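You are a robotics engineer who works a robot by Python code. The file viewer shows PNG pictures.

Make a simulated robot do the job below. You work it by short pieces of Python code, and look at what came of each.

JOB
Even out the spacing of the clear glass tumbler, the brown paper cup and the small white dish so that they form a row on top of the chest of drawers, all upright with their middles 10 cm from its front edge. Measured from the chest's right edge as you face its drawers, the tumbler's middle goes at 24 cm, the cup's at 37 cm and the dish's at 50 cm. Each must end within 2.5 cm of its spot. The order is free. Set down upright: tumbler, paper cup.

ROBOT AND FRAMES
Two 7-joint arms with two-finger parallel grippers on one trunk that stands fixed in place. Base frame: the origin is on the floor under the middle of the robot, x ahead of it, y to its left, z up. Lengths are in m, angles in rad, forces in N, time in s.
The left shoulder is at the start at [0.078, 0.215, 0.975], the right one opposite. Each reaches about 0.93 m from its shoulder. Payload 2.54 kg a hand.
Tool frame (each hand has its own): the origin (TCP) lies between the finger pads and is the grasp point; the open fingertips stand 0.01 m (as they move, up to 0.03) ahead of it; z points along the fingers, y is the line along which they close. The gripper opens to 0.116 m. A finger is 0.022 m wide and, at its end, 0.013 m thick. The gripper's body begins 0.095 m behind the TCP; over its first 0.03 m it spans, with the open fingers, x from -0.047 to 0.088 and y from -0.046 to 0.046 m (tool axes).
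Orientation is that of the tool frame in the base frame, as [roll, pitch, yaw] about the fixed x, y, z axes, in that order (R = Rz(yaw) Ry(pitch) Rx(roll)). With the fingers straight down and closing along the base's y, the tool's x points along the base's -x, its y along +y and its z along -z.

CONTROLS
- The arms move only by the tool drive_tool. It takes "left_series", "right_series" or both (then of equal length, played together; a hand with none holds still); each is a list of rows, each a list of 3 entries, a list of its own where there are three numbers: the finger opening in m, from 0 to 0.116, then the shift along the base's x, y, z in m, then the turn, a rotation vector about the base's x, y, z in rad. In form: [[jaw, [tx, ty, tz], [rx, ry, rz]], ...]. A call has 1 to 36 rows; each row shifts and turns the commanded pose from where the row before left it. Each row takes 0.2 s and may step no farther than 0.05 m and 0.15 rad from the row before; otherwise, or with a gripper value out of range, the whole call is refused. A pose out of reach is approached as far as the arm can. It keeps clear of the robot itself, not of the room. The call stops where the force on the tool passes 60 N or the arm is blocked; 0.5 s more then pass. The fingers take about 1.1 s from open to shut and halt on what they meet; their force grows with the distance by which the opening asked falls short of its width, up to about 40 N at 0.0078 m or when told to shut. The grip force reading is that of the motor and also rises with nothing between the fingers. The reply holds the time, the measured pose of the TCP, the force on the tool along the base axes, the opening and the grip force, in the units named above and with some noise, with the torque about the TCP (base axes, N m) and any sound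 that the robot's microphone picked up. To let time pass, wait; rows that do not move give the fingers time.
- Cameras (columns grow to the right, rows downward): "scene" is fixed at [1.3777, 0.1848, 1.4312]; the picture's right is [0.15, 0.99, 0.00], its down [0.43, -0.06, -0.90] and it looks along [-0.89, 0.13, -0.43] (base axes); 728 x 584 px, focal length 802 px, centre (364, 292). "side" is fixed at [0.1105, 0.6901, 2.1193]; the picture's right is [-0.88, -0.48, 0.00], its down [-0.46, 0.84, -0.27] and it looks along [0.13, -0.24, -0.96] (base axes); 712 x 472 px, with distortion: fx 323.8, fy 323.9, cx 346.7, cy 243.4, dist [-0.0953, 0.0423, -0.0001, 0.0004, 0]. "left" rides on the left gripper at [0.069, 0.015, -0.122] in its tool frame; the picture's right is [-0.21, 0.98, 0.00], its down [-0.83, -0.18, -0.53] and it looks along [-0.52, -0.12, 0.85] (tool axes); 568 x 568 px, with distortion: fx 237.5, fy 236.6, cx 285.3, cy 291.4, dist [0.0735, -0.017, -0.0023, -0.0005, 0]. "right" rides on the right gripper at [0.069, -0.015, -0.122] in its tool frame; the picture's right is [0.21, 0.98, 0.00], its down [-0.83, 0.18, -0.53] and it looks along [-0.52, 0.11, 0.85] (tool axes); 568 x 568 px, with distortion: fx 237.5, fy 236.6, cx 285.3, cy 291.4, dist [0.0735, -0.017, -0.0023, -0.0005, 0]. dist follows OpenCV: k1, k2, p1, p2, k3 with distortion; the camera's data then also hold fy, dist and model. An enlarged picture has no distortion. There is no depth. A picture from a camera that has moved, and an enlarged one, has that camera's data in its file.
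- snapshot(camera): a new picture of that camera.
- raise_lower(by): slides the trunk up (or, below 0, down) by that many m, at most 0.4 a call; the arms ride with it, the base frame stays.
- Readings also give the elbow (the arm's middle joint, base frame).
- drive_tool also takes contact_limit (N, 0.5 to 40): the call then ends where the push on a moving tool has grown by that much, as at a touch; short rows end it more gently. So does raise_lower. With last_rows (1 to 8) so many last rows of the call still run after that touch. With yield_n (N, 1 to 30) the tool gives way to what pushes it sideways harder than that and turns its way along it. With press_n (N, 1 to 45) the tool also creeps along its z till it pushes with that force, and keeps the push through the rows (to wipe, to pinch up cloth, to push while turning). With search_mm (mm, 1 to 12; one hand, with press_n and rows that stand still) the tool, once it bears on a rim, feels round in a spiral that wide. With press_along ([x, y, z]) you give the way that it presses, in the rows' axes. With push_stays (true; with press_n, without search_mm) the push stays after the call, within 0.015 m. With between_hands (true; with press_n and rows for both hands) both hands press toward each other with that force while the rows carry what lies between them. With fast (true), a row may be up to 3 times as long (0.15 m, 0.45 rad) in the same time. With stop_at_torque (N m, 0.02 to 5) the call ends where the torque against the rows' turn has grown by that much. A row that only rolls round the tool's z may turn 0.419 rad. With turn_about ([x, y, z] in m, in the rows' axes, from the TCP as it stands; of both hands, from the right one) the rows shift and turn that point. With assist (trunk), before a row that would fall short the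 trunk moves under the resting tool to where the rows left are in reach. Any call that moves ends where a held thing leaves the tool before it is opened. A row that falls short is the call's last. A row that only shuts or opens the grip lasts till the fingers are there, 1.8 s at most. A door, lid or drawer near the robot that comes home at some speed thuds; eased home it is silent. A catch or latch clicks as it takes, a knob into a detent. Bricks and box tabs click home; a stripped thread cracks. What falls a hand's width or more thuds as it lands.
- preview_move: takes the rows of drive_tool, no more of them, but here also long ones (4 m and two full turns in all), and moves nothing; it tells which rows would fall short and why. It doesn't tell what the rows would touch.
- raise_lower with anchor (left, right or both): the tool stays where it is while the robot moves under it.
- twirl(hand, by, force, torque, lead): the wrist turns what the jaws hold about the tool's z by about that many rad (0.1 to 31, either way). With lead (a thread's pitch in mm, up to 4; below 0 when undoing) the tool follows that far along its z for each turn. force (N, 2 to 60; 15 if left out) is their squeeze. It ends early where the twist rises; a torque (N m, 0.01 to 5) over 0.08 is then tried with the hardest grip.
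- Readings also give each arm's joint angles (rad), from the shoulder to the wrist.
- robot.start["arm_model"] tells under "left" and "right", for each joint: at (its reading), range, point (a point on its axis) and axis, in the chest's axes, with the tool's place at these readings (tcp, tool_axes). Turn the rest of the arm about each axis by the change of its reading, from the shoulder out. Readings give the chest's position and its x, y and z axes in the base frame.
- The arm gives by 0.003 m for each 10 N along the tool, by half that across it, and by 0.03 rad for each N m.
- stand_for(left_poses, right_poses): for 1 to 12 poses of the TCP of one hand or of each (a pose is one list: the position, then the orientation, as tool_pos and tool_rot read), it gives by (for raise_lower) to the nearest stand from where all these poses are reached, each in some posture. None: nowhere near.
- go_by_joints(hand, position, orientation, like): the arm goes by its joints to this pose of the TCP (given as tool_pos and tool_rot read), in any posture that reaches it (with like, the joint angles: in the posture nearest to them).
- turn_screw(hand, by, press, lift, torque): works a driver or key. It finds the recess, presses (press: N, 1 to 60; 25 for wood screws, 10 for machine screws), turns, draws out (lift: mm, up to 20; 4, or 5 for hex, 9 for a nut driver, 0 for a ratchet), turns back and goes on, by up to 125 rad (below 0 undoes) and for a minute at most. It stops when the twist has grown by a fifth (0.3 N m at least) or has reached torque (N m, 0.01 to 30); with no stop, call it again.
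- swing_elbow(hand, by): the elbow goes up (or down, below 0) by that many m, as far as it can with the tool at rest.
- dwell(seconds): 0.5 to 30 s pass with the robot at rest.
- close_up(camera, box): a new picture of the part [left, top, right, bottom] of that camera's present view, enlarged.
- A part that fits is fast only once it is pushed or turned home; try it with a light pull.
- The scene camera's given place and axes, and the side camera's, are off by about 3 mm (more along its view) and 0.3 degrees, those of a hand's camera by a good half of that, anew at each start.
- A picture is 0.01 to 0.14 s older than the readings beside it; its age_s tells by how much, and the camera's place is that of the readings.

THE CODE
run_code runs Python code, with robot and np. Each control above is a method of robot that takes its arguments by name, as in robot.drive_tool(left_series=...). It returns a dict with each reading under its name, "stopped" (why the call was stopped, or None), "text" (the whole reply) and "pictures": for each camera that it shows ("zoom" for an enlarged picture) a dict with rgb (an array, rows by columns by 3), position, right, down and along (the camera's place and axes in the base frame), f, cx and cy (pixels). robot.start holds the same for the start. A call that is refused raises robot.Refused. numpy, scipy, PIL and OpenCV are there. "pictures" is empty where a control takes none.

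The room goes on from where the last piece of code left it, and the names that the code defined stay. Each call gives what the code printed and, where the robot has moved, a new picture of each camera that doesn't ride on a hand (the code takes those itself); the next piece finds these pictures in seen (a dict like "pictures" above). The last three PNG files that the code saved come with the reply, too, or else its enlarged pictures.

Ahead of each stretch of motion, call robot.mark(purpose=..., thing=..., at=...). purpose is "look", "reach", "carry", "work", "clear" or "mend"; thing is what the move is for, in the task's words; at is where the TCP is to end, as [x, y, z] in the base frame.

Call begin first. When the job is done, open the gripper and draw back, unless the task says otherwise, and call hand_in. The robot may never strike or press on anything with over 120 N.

Request:
begin()

```text
The code runs in /workdir/runs/start0.
time: 0.0
left_tool_pos: [0.3131, 0.4126, 1.1235]
left_tool_rot: [-3.141, -0.001, -3.141]
left_force: [0.0, 0.2, -0.4]
left_wrist_torque: [-0.02, 0.01, -0.02]
left_opening: 0.1158
left_finger_force: 0.0
left_joint angles: [0.351, 2.307, 0.208, 1.676, 2.41, -1.995, 0.239]
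left_elbow: [0.0121, 0.4716, 1.2039]
right_tool_pos: [0.4032, 0.0565, 1.1356]
right_tool_rot: [-3.141, 0.0, -3.141]
right_force: [-0.2, 0.0, 0.0]
right_wrist_torque: [0.02, -0.02, -0.02]
right_opening: 0.1159
right_finger_force: 0.2
right_joint angles: [2.327, 0.122, -1.377, 1.264, -0.876, 2.002, -1.765]
right_elbow: [0.3298, -0.2368, 1.2174]
trunk travel left (down, up): [-0.211, 0.078]
chest position: [0.0482, -0.0009, 0.9746]
chest axes: [[1.0, 0.0, 0.0], [0.0, 1.0, 0.0], [0.0, 0.0, 1.0]]
at 0 s; pictures: scene, side
```

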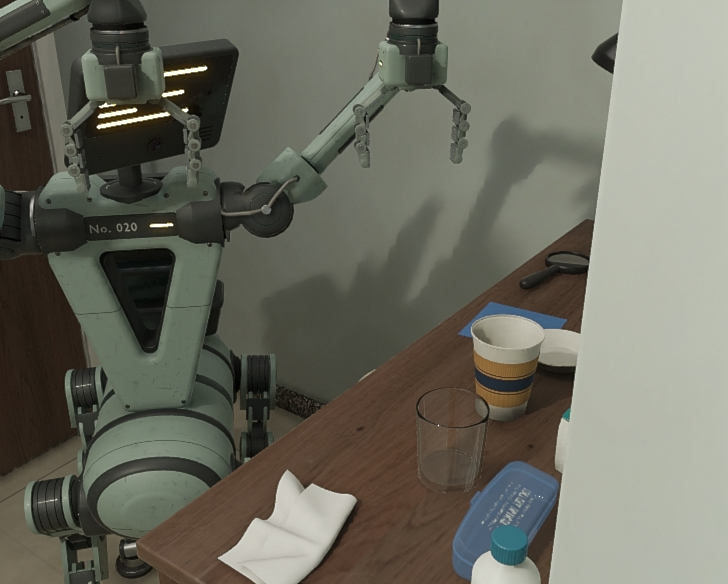

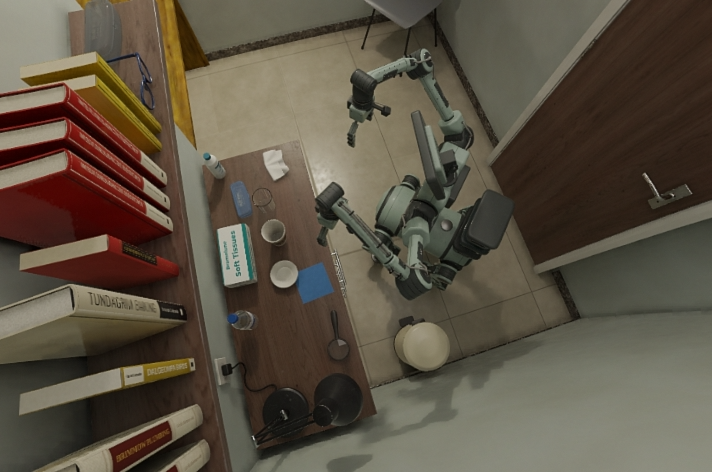

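```python
import numpy as np, cv2
from PIL import Image
print(robot.start.keys())
for k,v in robot.start['pictures'].items():
    print(k,{a:b for a,b in v.items() if a!='rgb'})
print(robot.start['arm_model'])
r=robot.close_up(camera='side',box=[180,120,400,340])
z=r['pictures']['zoom']; print({a:b for a,b in z.items() if a!='rgb'}, z['rgb'].shape)
Image.fromarray(z['rgb']).save('side_z.png'); side_z=z
for c in ['left','right']:
    r=robot.snapshot(camera=c); p=r['pictures'][c]; print({a:b for a,b in p.items() if a!='rgb'})
    globals()[c+'0']=p
    Image.fromarray(p['rgb']).save(c+'0.png')
```

```text
dict_keys(['stopped', 'text', 'time', 'left_tool_pos', 'left_tool_rot', 'left_force', 'left_wrist_torque', 'left_opening', 'left_finger_force', 'left_joint angles', 'left_elbow', 'right_tool_pos', 'right_tool_rot', 'right_force', 'right_wrist_torque', 'right_opening', 'right_finger_force', 'right_joint angles', 'right_elbow', 'trunk travel left (down, up)', 'chest position', 'chest axes', 'pictures', 'arm_model'])
scene {'position': array([1.3777, 0.1848, 1.4312]), 'right': array([0.1494, 0.9888, 0.    ]), 'down': array([ 0.4253, -0.0643, -0.9028]), 'along': array([-0.8926,  0.1349, -0.4302]), 'f': 802.3, 'cx': 364.0, 'cy': 292.0, 'age_s': 0.072}
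right {'position': array([0.3338, 0.043 , 1.2593]), 'right': array([-2.150e-01,  9.766e-01,  6.000e-04]), 'down': array([0.8258, 0.1815, 0.5339]), 'along': array([ 0.5213,  0.1153, -0.8456]), 'f': 237.5, 'cx': 285.3, 'cy': 291.4, 'fy': 236.6, 'dist': array([ 0.0735, -0.017 , -0.0023, -0.0005,  0.    ]), 'model': 'radial', 'age_s': 0.081}
left {'position': array([0.2443, 0.427 , 1.2455]), 'right': array([2.155e-01, 9.765e-01, 8.000e-04]), 'down': array([ 0.8256, -0.1827,  0.5339]), 'along': array([ 0.5216, -0.1145, -0.8455]), 'f': 237.5, 'cx': 285.3, 'cy': 291.4, 'fy': 236.6, 'dist': array([ 0.0735, -0.017 , -0.0023, -0.0005,  0.    ]), 'model': 'radial', 'age_s': 0.093}
side {'position': array([0.1105, 0.6901, 2.1193]), 'right': array([-0.876 , -0.4824,  0.    ]), 'down': array([-0.4641,  0.8427, -0.2728]), 'along': array([ 0.1316, -0.239 , -0.9621]), 'f': 323.8, 'cx': 346.7, 'cy': 243.4, 'fy': 323.9, 'dist': array([-0.0953,  0.0423, -0.0001,  0.0004,  0.    ]), 'model': 'radial', 'age_s': 0.095}
{'left': {'at': [0.35116, 2.30802, 0.20769, 1.67569, 2.40995, -1.99404, 0.23876], 'range': [[-1.15192, 2.96706], [-0.40143, 2.56563], [-2.56563, 2.56563], [0.03491, 2.51327], [-2.86234, 2.86234], [-2.00713, 2.00713], [-3.00197, 3.00197]], 'point': [[0.03, 0.1506, 0.0], [0.03, 0.215, 0.0], [0.0057, 0.2927, 0.0663], [-0.0336, 0.4714, 0.2305], [0.06, 0.4624, 0.2888], [0.2647, 0.4126, 0.3839], [0.2648, 0.4126, 0.3289]], 'axis': [[0.0, -1.0, 0.0], [0.9389, 0.0, 0.3441], [0.2313, -0.7404, -0.6312], [0.4429, 0.6577, -0.6093], [-0.8857, 0.2153, -0.4113], [-0.2364, -0.9717, 0.0004], [-0.0005, 0.0005, 1.0]], 'slides': [False, False, False, False, False, False, False], 'tcp': [0.2648, 0.4125, 0.1489], 'tool_axes': [[-1.0, -0.0001, -0.0005], [-0.0001, 1.0, -0.0005], [0.0005, -0.0005, -1.0]]},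 'right': {'at': [2.3267, 0.12252, -1.37689, 1.26414, -0.87581, 2.00154, -1.76488], 'range': [[-1.15192, 2.96706], [-0.40143, 2.56563], [-2.56563, 2.56563], [0.03491, 2.51327], [-2.86234, 2.86234], [-2.00713, 2.00713], [-3.00197, 3.00197]], 'point': [[0.03, -0.1506, 0.0], [0.03, -0.215, 0.0], [0.1058, -0.2278, 0.0715], [0.2819, -0.2383, 0.2427], [0.315, -0.1495, 0.2998], [0.3555, 0.0566, 0.3964], [0.3555, 0.0566, 0.3414]], 'axis': [[0.0, -1.0, 0.0], [0.6859, 0.0, -0.7277], [0.7222, -0.1222, 0.6808], [-0.6902, -0.1912, 0.6979], [0.1753, 0.8916, 0.4176], [-0.9812, 0.1929, 0.0], [0.0, 0.0001, -1.0]], 'slides': [False, False, False, False, False, False, False], 'tcp': [0.3555, 0.0566, 0.1614], 'tool_axes': [[-1.0, 0.0001, 0.0], [0.0001, 1.0, 0.0001], [0.0, 0.0001, -1.0]]}}
{'position': array([0.1105, 0.6901, 2.1193]), 'right': array([-0.876 , -0.4824,  0.    ]), 'down': array([-0.4641,  0.8427, -0.2728]), 'along': array([ 0.1316, -0.239 , -0.9621]), 'f': 675.9, 'cx': 479.7, 'cy': 266.6, 'age_s': 0.095} (475, 712, 3)
{'position': array([0.2443, 0.427 , 1.2455]), 'right': array([2.155e-01, 9.765e-01, 8.000e-04]), 'down': array([ 0.8256, -0.1827,  0.5339]), 'along': array([ 0.5216, -0.1145, -0.8455]), 'f': 237.5, 'cx': 285.3, 'cy': 291.4, 'fy': 236.6, 'dist': array([ 0.0735, -0.017 , -0.0023, -0.0005,  0.    ]), 'model': 'radial', 'age_s': 0.093}
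{'position': array([0.3338, 0.043 , 1.2593]), 'right': array([-2.150e-01,  9.766e-01,  6.000e-04]), 'down': array([0.8258, 0.1815, 0.5339]), 'along': array([ 0.5213,  0.1153, -0.8456]), 'f': 237.5, 'cx': 285.3, 'cy': 291.4, 'fy': 236.6, 'dist': array([ 0.0735, -0.017 , -0.0023, -0.0005,  0.    ]), 'model': 'radial', 'age_s': 0.081}
at 0 s; pictures: side_z.png, left0.png, right0.png
```

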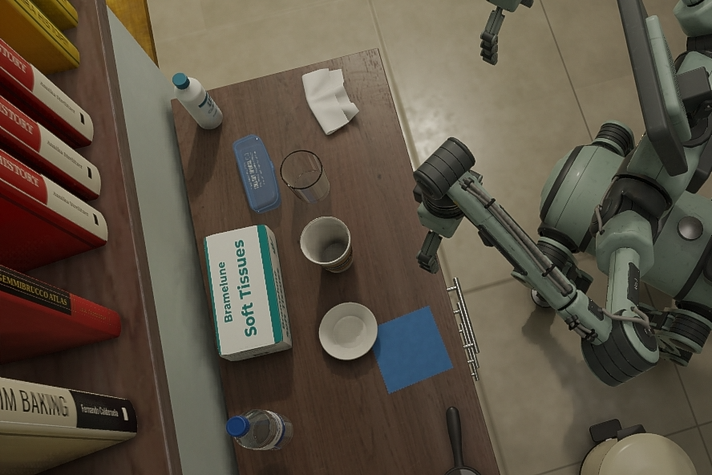

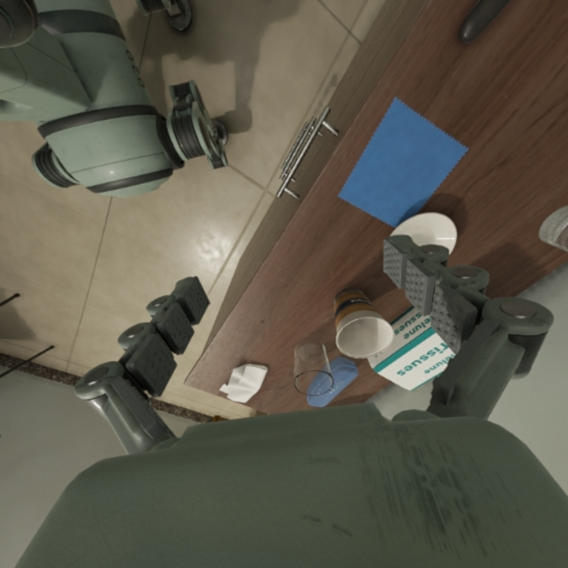

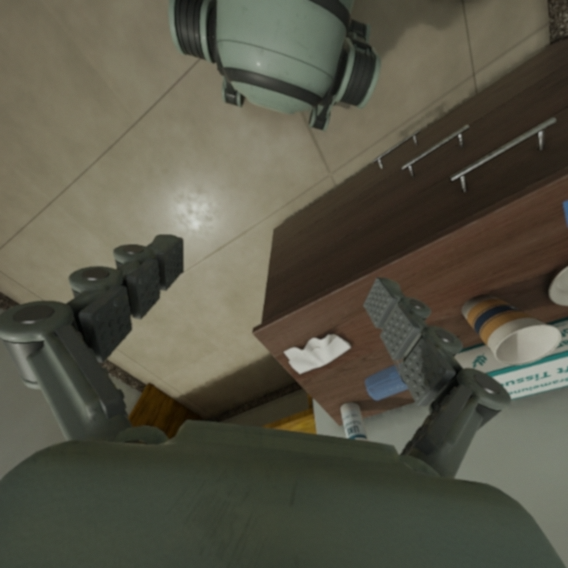

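```python
def ray(p,uv):
    u,v=uv
    if 'dist' in p and p['dist'] is not None:
        K=np.array([[p['f'],0,p['cx']],[0,p.get('fy',p['f']),p['cy']],[0,0,1.]])
        x,y=cv2.undistortPointsIter(np.array([[[u,v]]],float),K,np.array(p['dist'],float),None,None,(3,100,1e-10))[0,0]
    else:
        x,y=(u-p['cx'])/p['f'],(v-p['cy'])/p.get('fy',p['f'])
    d=x*np.array(p['right'])+y*np.array(p['down'])+np.array(p['along'])
    return np.array(p['position'],float),d/np.linalg.norm(d)
def proj(p,X):
    X=np.atleast_2d(X)-p['position']
    c=np.stack([X@p['right'],X@p['down'],X@p['along']],1)
    K=np.array([[p['f'],0,p['cx']],[0,p.get('fy',p['f']),p['cy']],[0,0,1.]])
    d=np.array(p['dist'],float) if 'dist' in p else np.zeros(5)
    return cv2.projectPoints(c.astype(float),np.zeros(3),np.zeros(3),K,d)[0][:,0]
def onz(p,uv,z):
    o,d=ray(p,uv); return o+d*(z-o[2])/d[2]
def tri(obs):
    A=np.zeros((3,3));b=np.zeros(3);rs=[]
    for p,uv in obs:
        o,d=ray(p,uv);M=np.eye(3)-np.outer(d,d);A+=M;b+=M@o;rs.append((o,M))
    X=np.linalg.solve(A,b)
    return X,[round(float(np.linalg.norm(M@(X-o))),4) for o,M in rs]
def zoom(cam,box,name):
    z=robot.close_up(camera=cam,box=box)['pictures']['zoom']
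    Image.fromarray(z['rgb']).save(name+'.png'); globals()[name]=z; print(name,z['rgb'].shape,z['f']); return z
scene0=robot.start['pictures']['scene']; side0=robot.start['pictures']['side']
print(tri([(scene0,(137,541)),(side_z,(378,48)),(left0,(184,382)),(right0,(253,330))]))
zoom('scene',[390,290,600,510],'sc1')
zoom('side',[225,170,345,310],'sd1')
zoom('scene',[100,400,380,584],'sc2')
```

```text
(array([0.7132306 , 0.04989368, 0.84036567]), [0.0028, 0.0027, 0.0042, 0.0009])
sc1 (584, 728, 3) 2129.6
sd1 (475, 712, 3) 1079.0
sc2 (584, 728, 3) 2085.9
at 0 s; pictures: sc1.png, sd1.png, sc2.png
```

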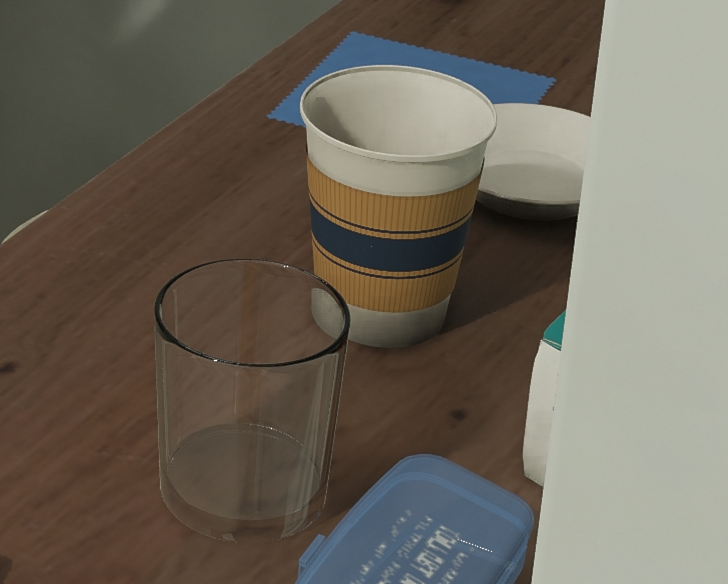

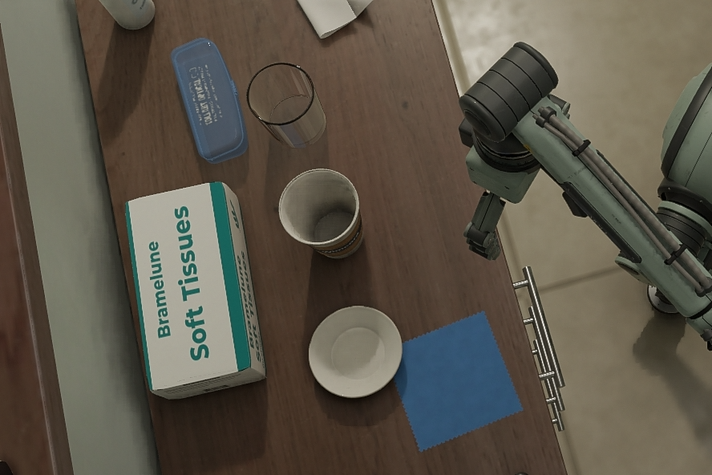

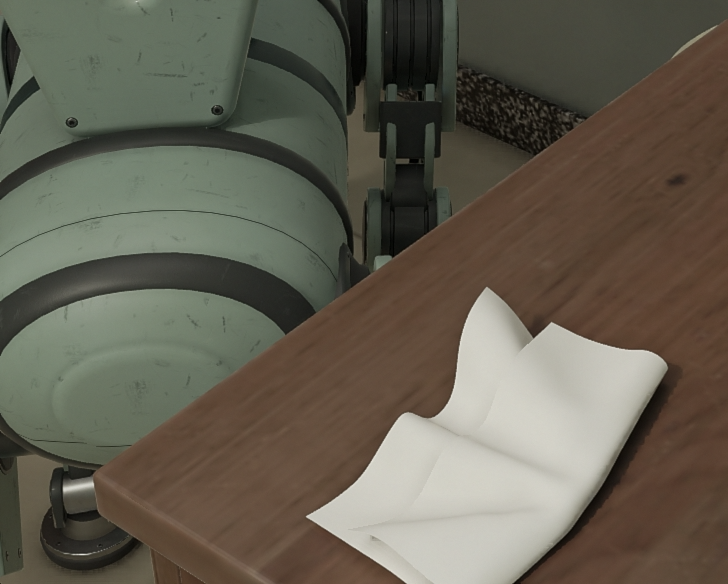

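```python
zoom('left',[260,260,420,420],'l1')
zoom('left',[320,80,500,260],'l2')
zoom('right',[420,230,568,378],'r1')
```

```text
l1 (568, 568, 3) 851.5
l2 (568, 568, 3) 783.2
r1 (568, 568, 3) 931.4
at 0 s; pictures: l1.png, l2.png, r1.png
```

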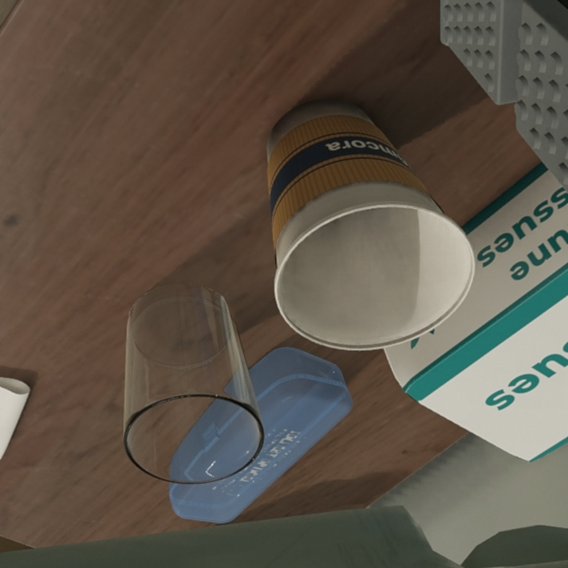

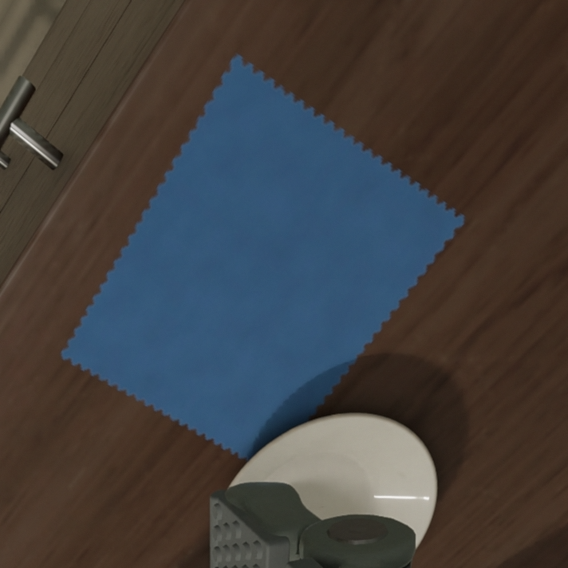

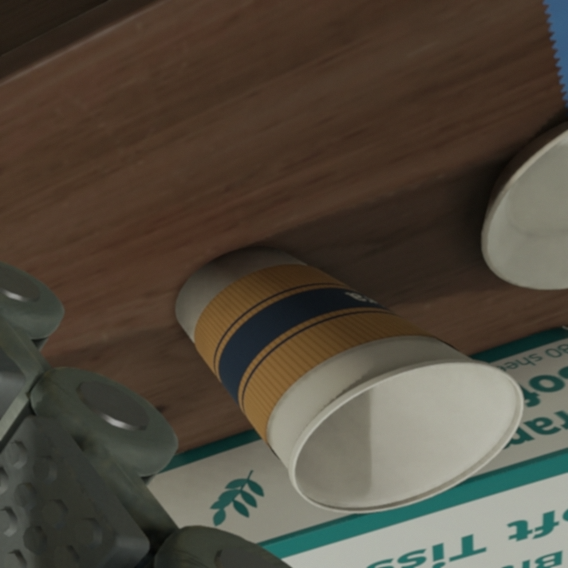

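```python
zoom('left',[160,300,300,440],'l3')
zoom('right',[230,280,370,420],'r2')
zoom('side',[190,120,320,215],'sd2')
```

```text
l3 (568, 568, 3) 980.3
r2 (568, 568, 3) 970.5
sd2 (475, 712, 3) 1553.1
at 0 s; pictures: l3.png, r2.png, sd2.png
```

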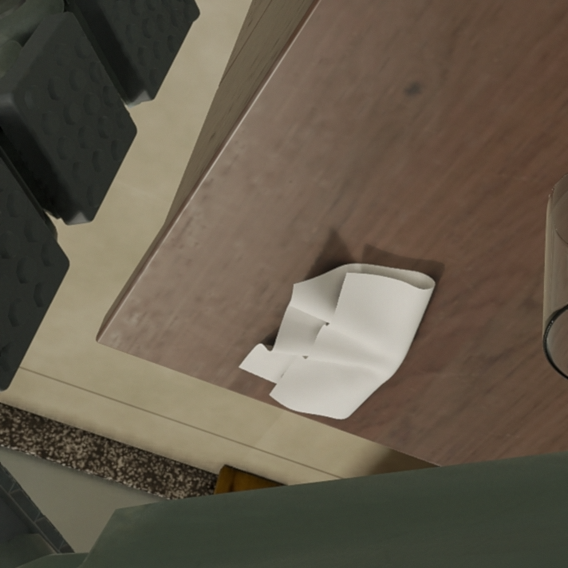

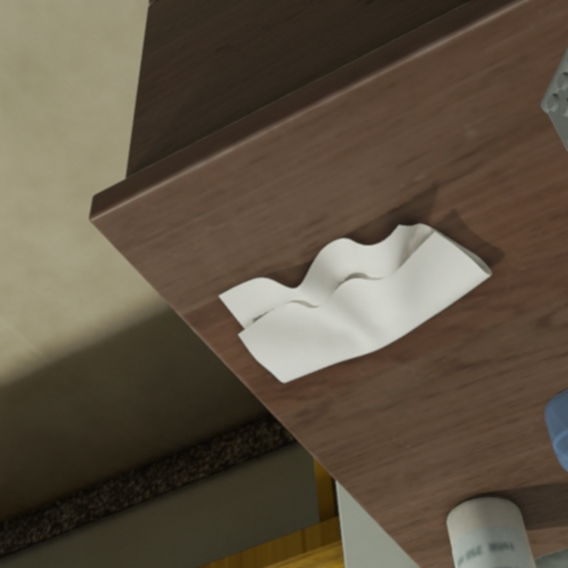

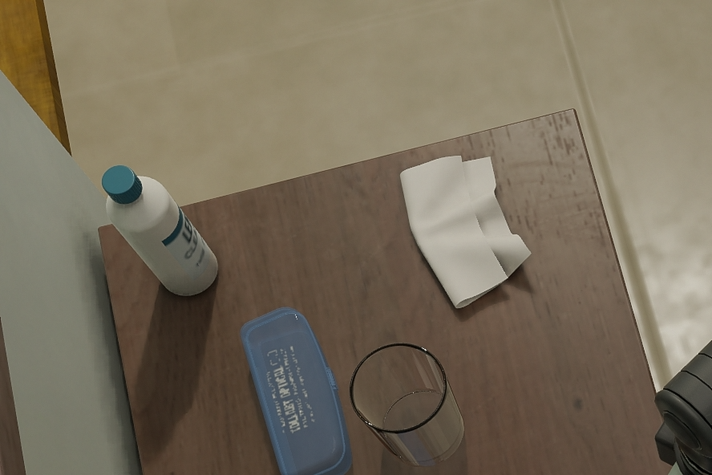

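```python
print('corner',tri([(sc2,(94,476)),(sd2,(574,109)),(l3,(97,341)),(r2,(90,219))]))
print('knot',tri([(sc2,(677,180)),(sd2,(578,405)),(l3,(413,89)),(l1,(10,220))]))
print('clothA',tri([(sc1,(268,117)),(sd1,(484,311)),(l2,(62,355))]))
print('clothB',tri([(sc1,(353,32)),(sd1,(523,410)),(l2,(237,55))]))
print('clothC',tri([(sc1,(556,79)),(sd1,(421,451)),(l2,(465,218))]))
print('tissue',tri([(sc2,(307,516)),(sd2,(490,157)),(l3,(239,367)),(r2,(219,296))]))
from scipy.optimize import least_squares
def fitcirc(obs,x0):
    def res(x):
        out=[]
        for p,pts in obs:
            t=np.linspace(0,2*np.pi,1440)
            C=np.stack([x[0]+x[3]*np.cos(t),x[1]+x[3]*np.sin(t),x[2]+0*t],1)
            uv=proj(p,C); dist=np.dot(x[:3]-p['position'],p['along'])
            for q in pts:
                out.append(cv2.pointPolygonTest(uv.astype(np.float32),(float(q[0]),float(q[1])),True)/p['f']*dist)
        return np.array(out)
    s=least_squares(res,x0,diff_step=1e-4,x_scale=0.01)
    return np.round(s.x,4),np.round(np.abs(s.fun).max(),4)
tum=[(sc1,[(155,310),(349,318),(250,260),(255,365),(180,276),(320,352)]),(sd1,[(248,94),(314,94),(281,63),(281,125)]),(l1,[(124,438),(263,435),(193,395),(193,482)])]
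cup=[(sc1,[(300,106),(497,120),(390,66),(400,161)]),(sd1,[(279,206),(359,206),(319,168),(319,245)]),(l1,[(274,287),(475,263),(385,204),(360,350)]),(r1,[(290,470),(524,400),(460,360),(355,513)])]
dish=[(sc1,[(520,103),(580,112),(540,204),(490,194)]),(sd1,[(308,352),(403,351),(356,305),(355,398)]),(l2,[(355,412),(438,490),(240,471),(300,424)]),(r1,[(482,240),(550,290),(540,148)])]
print(fitcirc(tum,[.66,.3,.93,.035]))
print(fitcirc(cup,[.56,.4,.95,.045]))
print(fitcirc(dish,[.45,.52,.86,.05]))
```

```text
corner (array([0.71658528, 0.04973922, 0.84296252]), [0.0022, 0.0016, 0.0034, 0.0024])
knot (array([0.55515606, 0.30650471, 0.84561066]), [0.002, 0.0005, 0.0015, 0.001])
clothA (array([0.3339199 , 0.49001757, 0.84696102]), [0.0012, 0.0012, 0.002])
clothB (array([0.23433376, 0.57065252, 0.84696206]), [0.0014, 0.0012, 0.0021])
clothC (array([0.31483549, 0.6698349 , 0.84794438]), [0.0006, 0.0014, 0.0015])
tissue (array([0.75581022, 0.13338727, 0.84782099]), [0.0017, 0.0013, 0.0031, 0.0027])
(array([ 1.7177,  4.3057,  1.0167, -4.0587]), np.float64(0.0276))
(array([0.5372, 0.4928, 0.96  , 0.0455]), np.float64(0.0024))
(array([ 0.252 ,  2.8502,  0.8549, -2.2462]), np.float64(0.056))
at 0 s; pictures: none, as the robot has not moved
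```

```python
print(tri([(sc1,(252,312)),(sd1,(281,94)),(l1,(193,438))]))
print(fitcirc(tum,[.66,.42,.93,.035]))
print(onz(sd1,(355,351),.87))
print(fitcirc(dish,list(onz(sd1,(355,351),.87))+[.055]))
ZT=0.846
fe=[(sc2,(94,476)),(sc2,(400,255)),(sc2,(727,25)),(scene0,(586,219)),(sd2,(574,109)),(sd2,(655,385)),(sd1,(432,0)),(sd1,(570,474)),(l3,(97,341)),(l3,(319,0)),(l2,(186,0)),(l2,(0,290)),(r2,(90,219)),(r2,(525,0)),(r1,(0,80)),(r1,(160,0)),(side0,(377,413))]
F=np.array([onz(p,q,ZT) for p,q in fe]); print(F.round(4))
re=[(sc2,(94,476)),(sc2,(275,583)),(sd2,(574,109)),(sd2,(98,227)),(sd2,(330,170)),(l3,(97,341)),(l3,(438,465)),(r2,(90,219)),(r2,(420,567))]
E=np.array([onz(p,q,ZT) for p,q in re]); print(E.round(4))
m=F[:,:2].mean(0); u=np.linalg.svd(F[:,:2]-m)[2][0]; u=u*np.sign(u[1]); v=np.array([u[1],-u[0]])
print(u,v,np.degrees(np.arctan2(v[1],v[0])),((F[:,:2]-m)@v).round(4),((E[:,:2]-m)@u).round(4))
```

```text
(array([0.65950914, 0.39252347, 0.9372616 ]), [0.0005, 0.0007, 0.0011])
(array([0.6596, 0.3924, 0.9384, 0.0393]), np.float64(0.0013))
[0.43729317 0.6076001  0.87      ]
(array([0.4372, 0.6081, 0.8721, 0.0548]), np.float64(0.0019))
[[ 0.7184  0.0484  0.846 ]
 [ 0.5941  0.1714  0.846 ]
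 [ 0.4166  0.3523  0.846 ]
 [-0.1186  0.8815  0.846 ]
 [ 0.7134  0.0511  0.846 ]
 [ 0.5048  0.2567  0.846 ]
 [ 0.6017  0.1608  0.846 ]
 [ 0.1492  0.6085  0.846 ]
 [ 0.7108  0.0571  0.846 ]
 [ 0.4908  0.2778  0.846 ]
 [ 0.2138  0.5528  0.846 ]
 [ 0.3007  0.4667  0.846 ]
 [ 0.717   0.0494  0.846 ]
 [ 0.5302  0.2366  0.846 ]
 [ 0.4532  0.3103  0.846 ]
 [ 0.4021  0.362   0.846 ]
 [-0.1209  0.8821  0.846 ]]
[[0.7184 0.0484 0.846 ]
 [0.7855 0.1204 0.846 ]
 [0.7134 0.0511 0.846 ]
 [1.0314 0.3674 0.846 ]
 [0.878  0.2156 0.846 ]
 [0.7108 0.0571 0.846 ]
 [0.891  0.2341 0.846 ]
 [0.717  0.0494 0.846 ]
 [1.0129 0.3447 0.846 ]]
[-0.70892236  0.70528653] [0.70528653 0.70892236] 45.14730325806099 [ 0.0003 -0.0002  0.0029  0.0006 -0.0013 -0.0027 -0.0023 -0.0041  0.0011
  0.0024  0.002   0.0023  0.      0.001  -0.0011 -0.0004 -0.0006] [-0.4092 -0.406  -0.4038 -0.4061 -0.4045 -0.3976 -0.4007 -0.4076 -0.409 ]
at 0 s; pictures: none, as the robot has not moved
```

```python
C0=m+u*(-0.4058); print(C0)
def toC(p): d=np.array(p[:2])-C0; return np.array([d@u,d@v])
def fromC(a,b,z=ZT): return np.append(C0+a*u+b*v,z)
obj={'tum':(np.array([.6596,.3924,.9384]),.0393),'cup':(np.array([.5372,.4928,.96]),.0455),'dish':(np.array([.4372,.6081,.8721]),.0548)}
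goal={'tum':fromC(.24,.1),'cup':fromC(.37,.1),'dish':fromC(.50,.1)}
for k in obj: print(k,toC(obj[k][0]).round(4),goal[k].round(4))
for q in [(0.3339,0.490),(0.2343,0.5707),(0.3148,0.6698)]: print('cloth',toC(q).round(3))
def topmap(p,name,z=ZT,s=1000,a0=-.05,a1=.8,b0=-.05,b1=.5):
    A,B=np.meshgrid(np.arange(a1,a0,-1/s),np.arange(b1,b0,-1/s))
    X=np.concatenate([C0+A[...,None]*u+B[...,None]*v,np.full(A.shape+(1,),z)],-1)
    uv=proj(p,X.reshape(-1,3)).reshape(A.shape+(2,)).astype(np.float32)
    im=cv2.remap(p['rgb'],uv[...,0],uv[...,1],cv2.INTER_CUBIC).copy()
    px=lambda a,b:(int(round((a1-a)*s)),int(round((b1-b)*s)))
    cv2.line(im,px(0,0),px(a1,0),(0,255,0),1);cv2.line(im,px(0,0),px(0,b1),(0,255,0),1)
    for k in goal:
        a,b=toC(goal[k]); cv2.circle(im,px(a,b),int(obj[k][1]*s),(255,255,0),1);cv2.circle(im,px(a,b),2,(255,255,0),-1)
    Image.fromarray(im).save(name+'.png')
topmap(side_z,'map1'); topmap(left0,'map2')
zoom('side',[170,200,440,472],'sd3')
```

```text
[0.71575014 0.05059169]
tum [0.2809 0.2027] [0.6161 0.2908 0.846 ]
cup [0.4385 0.1876] [0.524  0.3824 0.846 ]
dish [0.5907 0.1988] [0.4318 0.4741 0.846 ]
cloth [0.581 0.042]
cloth [0.708 0.029]
cloth [0.721 0.156]
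sd3 (475, 712, 3) 538.0
at 0 s; pictures: map1.png, map2.png, sd3.png
```

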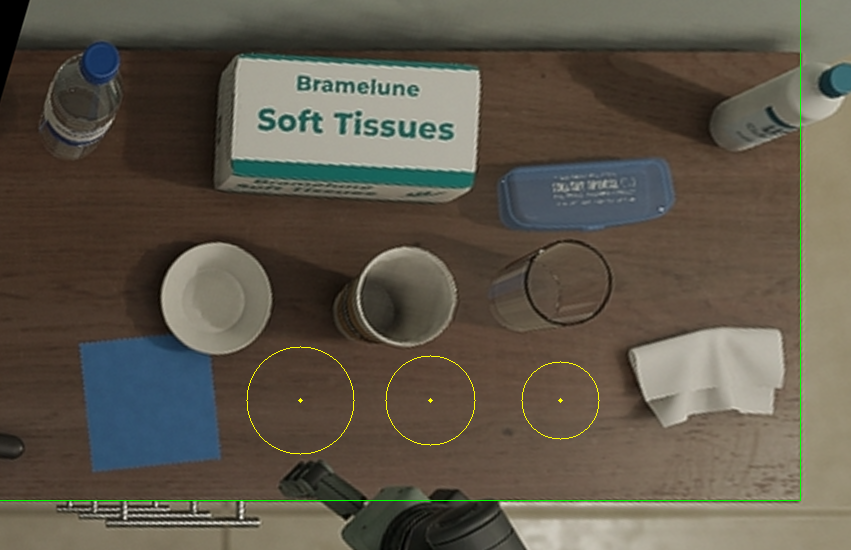

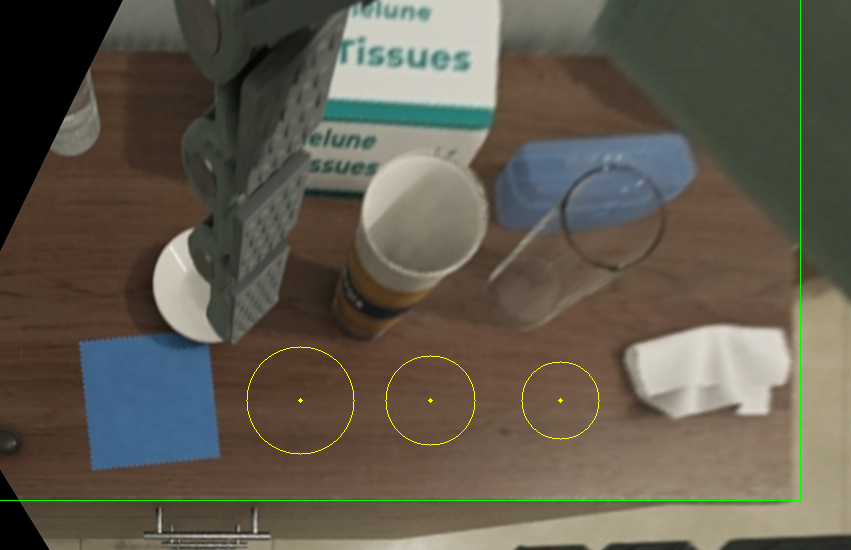

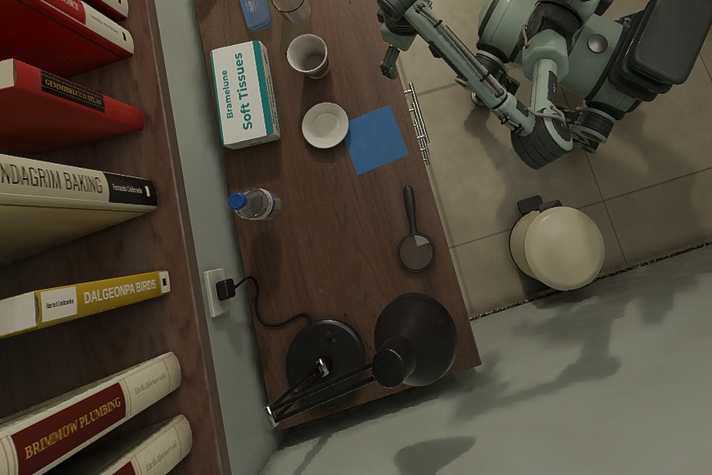

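```python
zoom('scene',[330,20,500,180],'g1')
zoom('scene',[40,50,220,210],'g2')
zoom('side',[262,252,306,296],'sd4')
```

```text
g1 (584, 728, 3) 2928.3
g2 (584, 728, 3) 2928.3
sd4 (475, 712, 3) 3458.8
at 0 s; pictures: g1.png, g2.png, sd4.png
```

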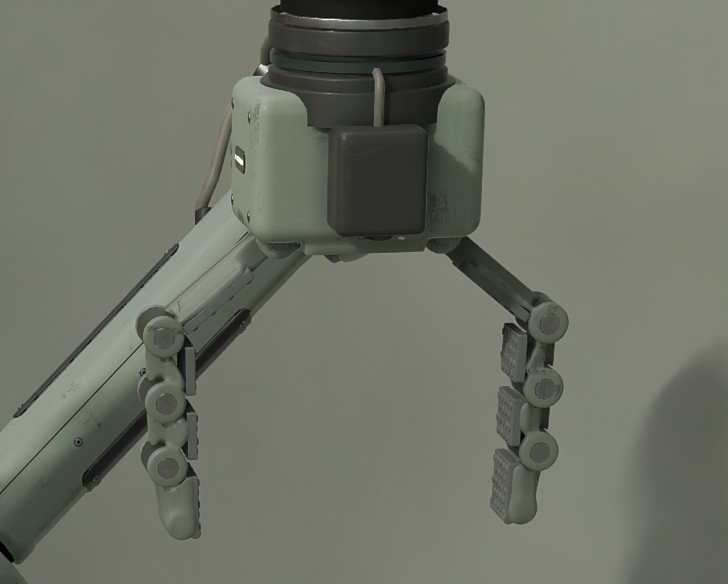

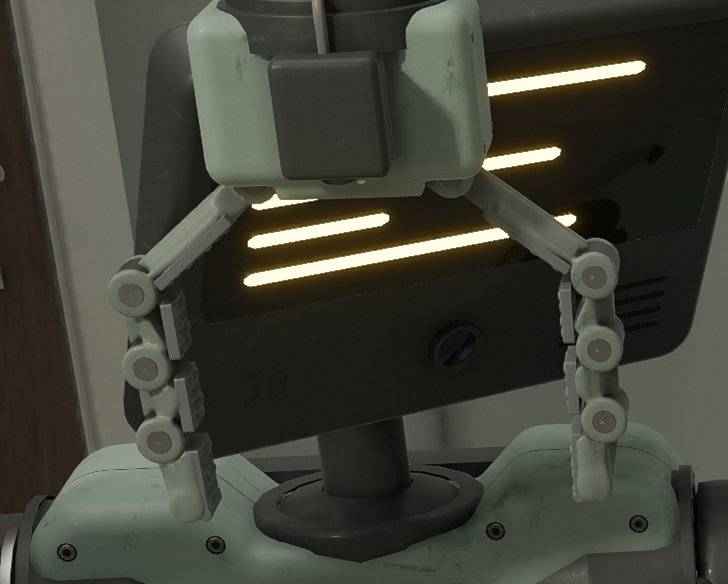

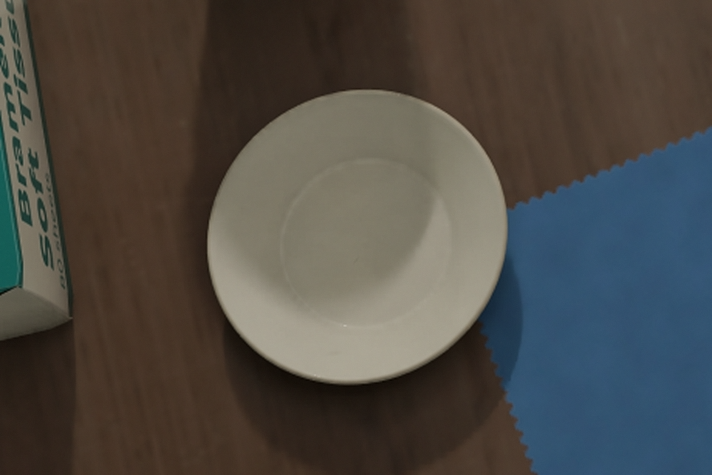

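```python
from scipy.spatial.transform import Rotation as Rot
from scipy.interpolate import BSpline
def path_rows(pts,jaw,vmax=0.035,rot=(0,0,0),jaw0=None,nmin=3):
    """smooth B-spline through control points, eased speed"""
    P=np.array(pts,float);k=min(2,len(P)-1)
    kn=np.r_[[0]*k,np.linspace(0,1,len(P)-k+1),[1]*k]
    S=BSpline(kn,P,k)(np.linspace(0,1,600)); L=np.r_[0,np.cumsum(np.linalg.norm(np.diff(S,axis=0),axis=1))]
    n=max(nmin,int(np.ceil(L[-1]*1.5/vmax)))
    t=np.linspace(0,1,n+1); s=3*t**2-2*t**3
    Q=np.stack([np.interp(s*L[-1],L,S[:,i]) for i in range(3)],1)
    j0=jaw if jaw0 is None else jaw0
    return [[float(j0+(jaw-j0)*s[i+1]),(Q[i+1]-Q[i]).tolist(),(np.array(rot)*(s[i+1]-s[i])).tolist()] for i in range(n)]
def show(r):
    global last; last=r
    print('stopped',r['stopped']); print('\n'.join(l for l in r['text'].split('\n') if not l.startswith('right') and not l.startswith('chest axes')))
cur=np.array(robot.start['left_tool_pos'])
W=[cur,[.6596,.3924,.99],[.6596,.3924,.91],[.6161,.2908,.93],[.6161,.2908,1.0],[.5372,.4928,1.0],[.5372,.4928,.95],[.524,.3824,.96],[.524,.3824,1.0],[.4372,.6081,.99],[.4372,.6081,.866],[.4318,.4741,.88],[.4318,.4741,.866],[.40,.45,1.05]]
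W=np.array(W,float)
r=robot.preview_move(left_series=[[.116,d.tolist(),[0,0,0]] for d in np.diff(W,axis=0)]); print(r['text'])
```

```text
every row is in reach
at 0 s; pictures: scene, side
```

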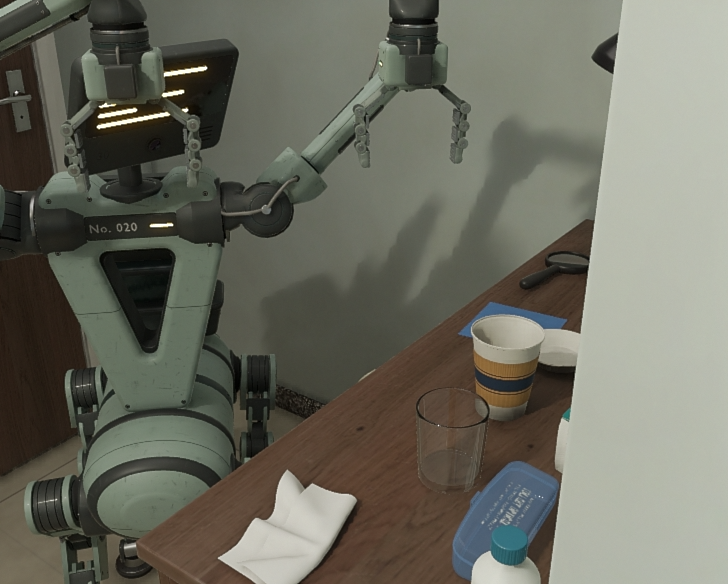

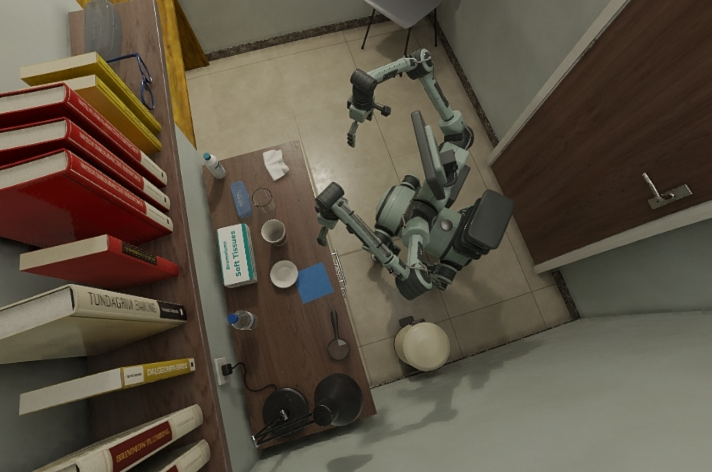

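```python
def go(ctrl,jaw,vmax=0.04,jaw0=None,rot=(0,0,0),extra=[],**kw):
    global cur
    rows=path_rows([cur]+[np.array(c,float) for c in ctrl],jaw,vmax,rot,jaw0)+extra
    r=robot.drive_tool(left_series=rows,**kw); show(r)
    cur=np.array(ctrl[-1],float) if r['stopped'] is None else np.array(r['left_tool_pos'])
    return r
def snap(cam,name):
    p=robot.snapshot(camera=cam)['pictures'][cam]; globals()[name]=p; Image.fromarray(p['rgb']).save(name+'.png'); return p
robot.mark(purpose='reach',thing='clear glass tumbler',at=[.6596,.3924,.912])
go([[.64,.3924,1.09],[.6596,.3924,.985]],.116,vmax=.045)
snap('left','lA'); zoom('left',[195,180,375,360],'lA1')
```

```text
stopped None
time: 3.3
left_tool_pos: [0.6604, 0.3925, 0.9846]
left_tool_rot: [-3.141, -0.001, -3.141]
left_force: [0.1, -0.2, -0.3]
left_wrist_torque: [0.0, 0.01, -0.05]
left_opening: 0.1158
left_finger_force: 0.1
left_joint angles: [-0.949, 2.552, 0.955, 0.759, 2.087, -1.78, 0.065]
left_elbow: [0.3294, 0.3953, 1.1388]
left joints allow a turn about the tool's z of: [2.967, -2.793]
trunk travel left (down, up): [-0.211, 0.078]
chest position: [0.0482, -0.0009, 0.9741]
lA1 (568, 568, 3) 756.2
at 3 s; pictures: scene, side, lA.png, lA1.png
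```

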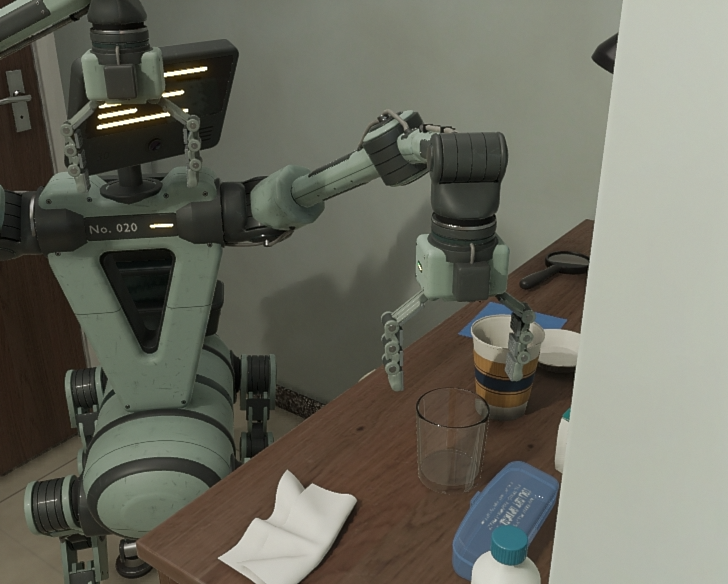

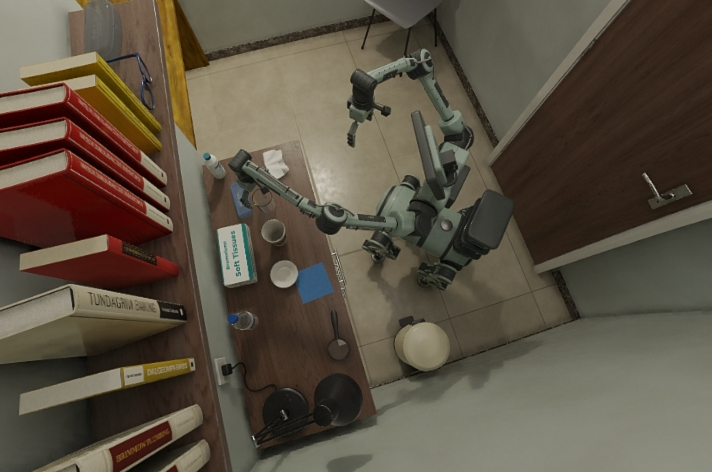

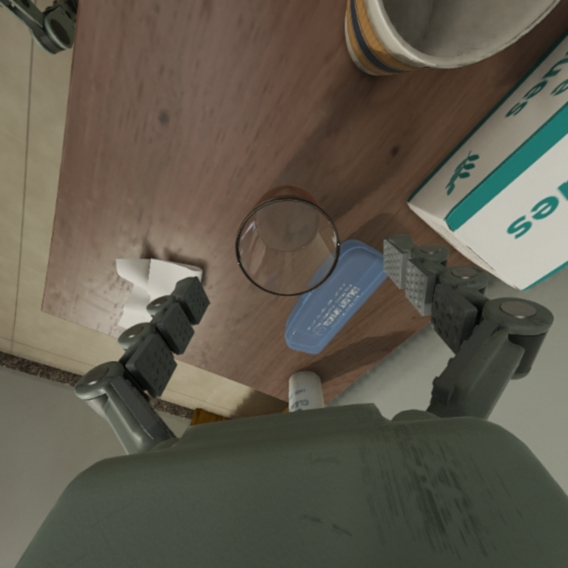

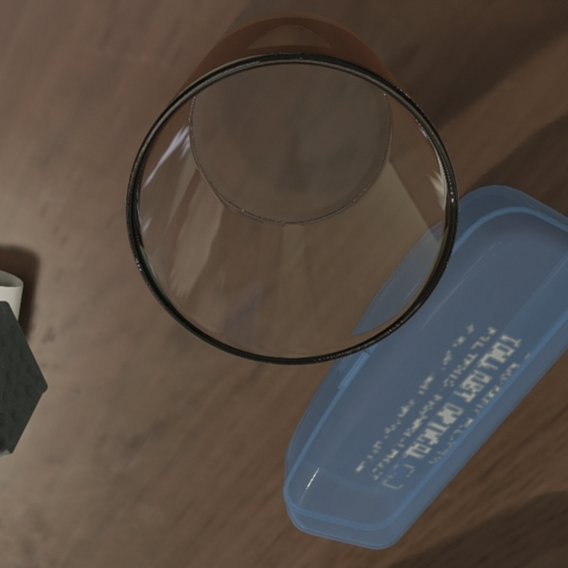

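```python
tA=(lA1,[(126,212),(459,207),(293,53),(290,364),(172,100),(410,319)])
print(fitcirc(tum+[tA,tA],[.6596,.3924,.938,.039]))
print(fitcirc([tum[2],tA],[.6596,.3924,.938,.039]))
print(tri([(l3,(413,89)),(lA,(164,118))]), onz(lA,(41,310),ZT), toC(onz(lA,(41,310),ZT)), toC(onz(lA,(78,0),ZT)))
```

```text
(array([0.6603, 0.3929, 0.9386, 0.0391]), np.float64(0.0021))
(array([0.6613, 0.3934, 0.9371, 0.0393]), np.float64(0.0006))
(array([0.55693968, 0.30751091, 0.84384959]), [0.0001, 0.0001]) [0.7117058  0.05954036 0.846     ] [0.0091785  0.00349149] [0.32648824 0.00300989]
at 3 s; pictures: none, as the robot has not moved
```

```python
go([[.6600,.3930,.918]],.116,vmax=.025,extra=[[.074,[0,0,0],[0,0,0]]])
zoom('scene',[360,330,560,520],'s'); snap('left','lB')
```

```text
stopped None
time: 5.8
left_tool_pos: [0.6597, 0.3931, 0.9191]
left_tool_rot: [-3.139, 0.001, 3.141]
left_force: [-0.3, -0.4, 1.5]
left_wrist_torque: [0.04, -0.01, -0.01]
left_opening: 0.077
left_finger_force: 15.1
left_joint angles: [-0.995, 2.47, 0.935, 0.929, 2.072, -1.646, 0.131]
left_elbow: [0.3222, 0.4229, 1.1196]
left joints allow a turn about the tool's z of: [3.142, -2.967]
trunk travel left (down, up): [-0.211, 0.078]
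chest position: [0.0482, -0.0009, 0.9741]
s (584, 728, 3) 2465.9
at 6 s; pictures: scene, side, s.png, lB.png
```

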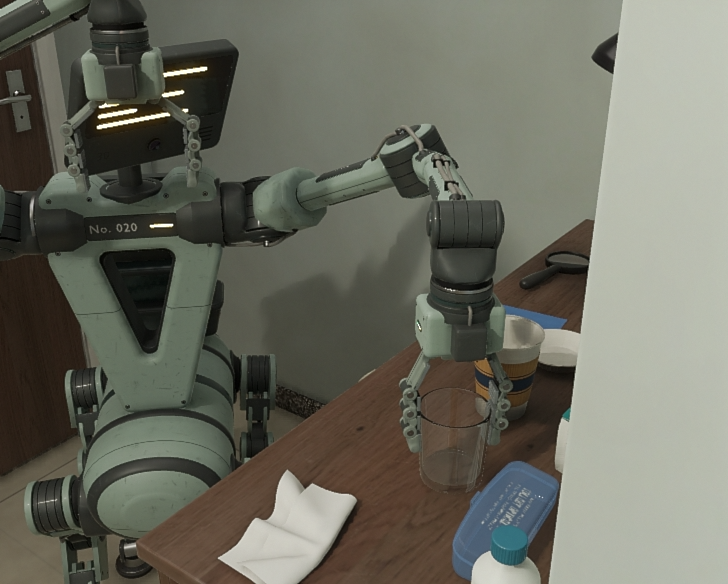

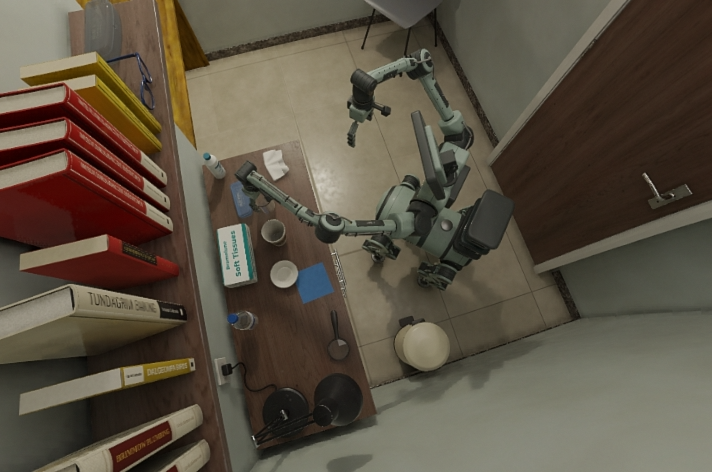

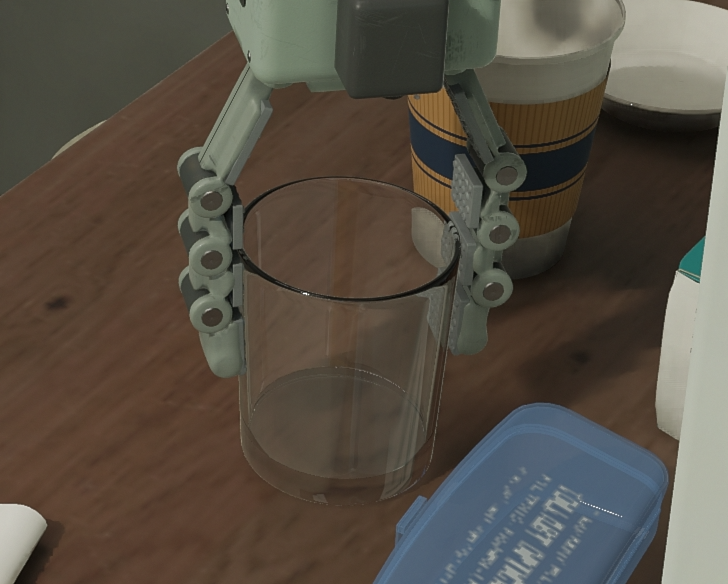

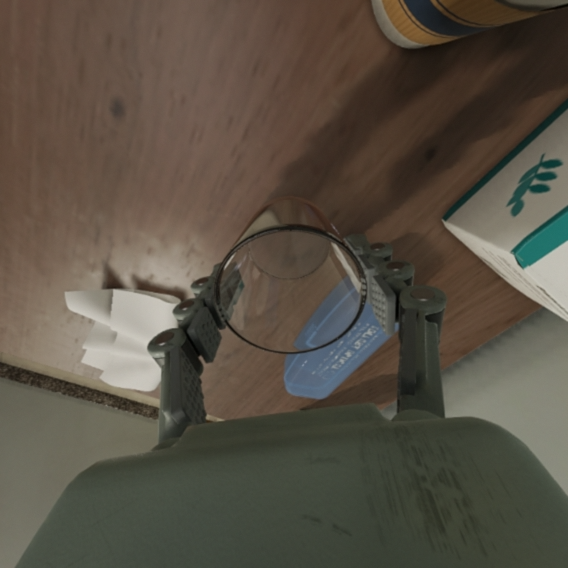

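```python
g=goal['tum']; gx,gy=g[0]-.0005,g[1]+.0005
robot.mark(purpose='carry',thing='clear glass tumbler',at=[gx,gy,.918])
r=go([[cur[0],cur[1],.955],[gx,gy,.955],[gx,gy,.924]],.074,vmax=.028)
zoom('scene',[290,370,490,560],'s'); snap('left','lC')
```

```text
stopped stopped in row 8 (left hand): the held thing left the tool; the commanded pose is now the measured one
time: 7.9
left_tool_pos: [0.616, 0.2913, 0.931]
left_tool_rot: [3.141, 0.006, -3.141]
left_force: [0.2, -0.2, -0.7]
left_wrist_torque: [0.04, 0.01, 0.01]
left_opening: 0.0736
left_finger_force: 0.0
left_joint angles: [-0.867, 2.461, 0.942, 1.297, 2.108, -1.59, 0.45]
left_elbow: [0.3004, 0.4231, 1.1475]
left joints allow a turn about the tool's z of: [3.491, -2.618]
trunk travel left (down, up): [-0.211, 0.078]
chest position: [0.0486, 0.0004, 0.9754]
stopped in row 8 (left hand): the held thing left the tool; the commanded pose is now the measured one
s (584, 728, 3) 2465.9
at 8 s; pictures: scene, side, s.png, lC.png
```

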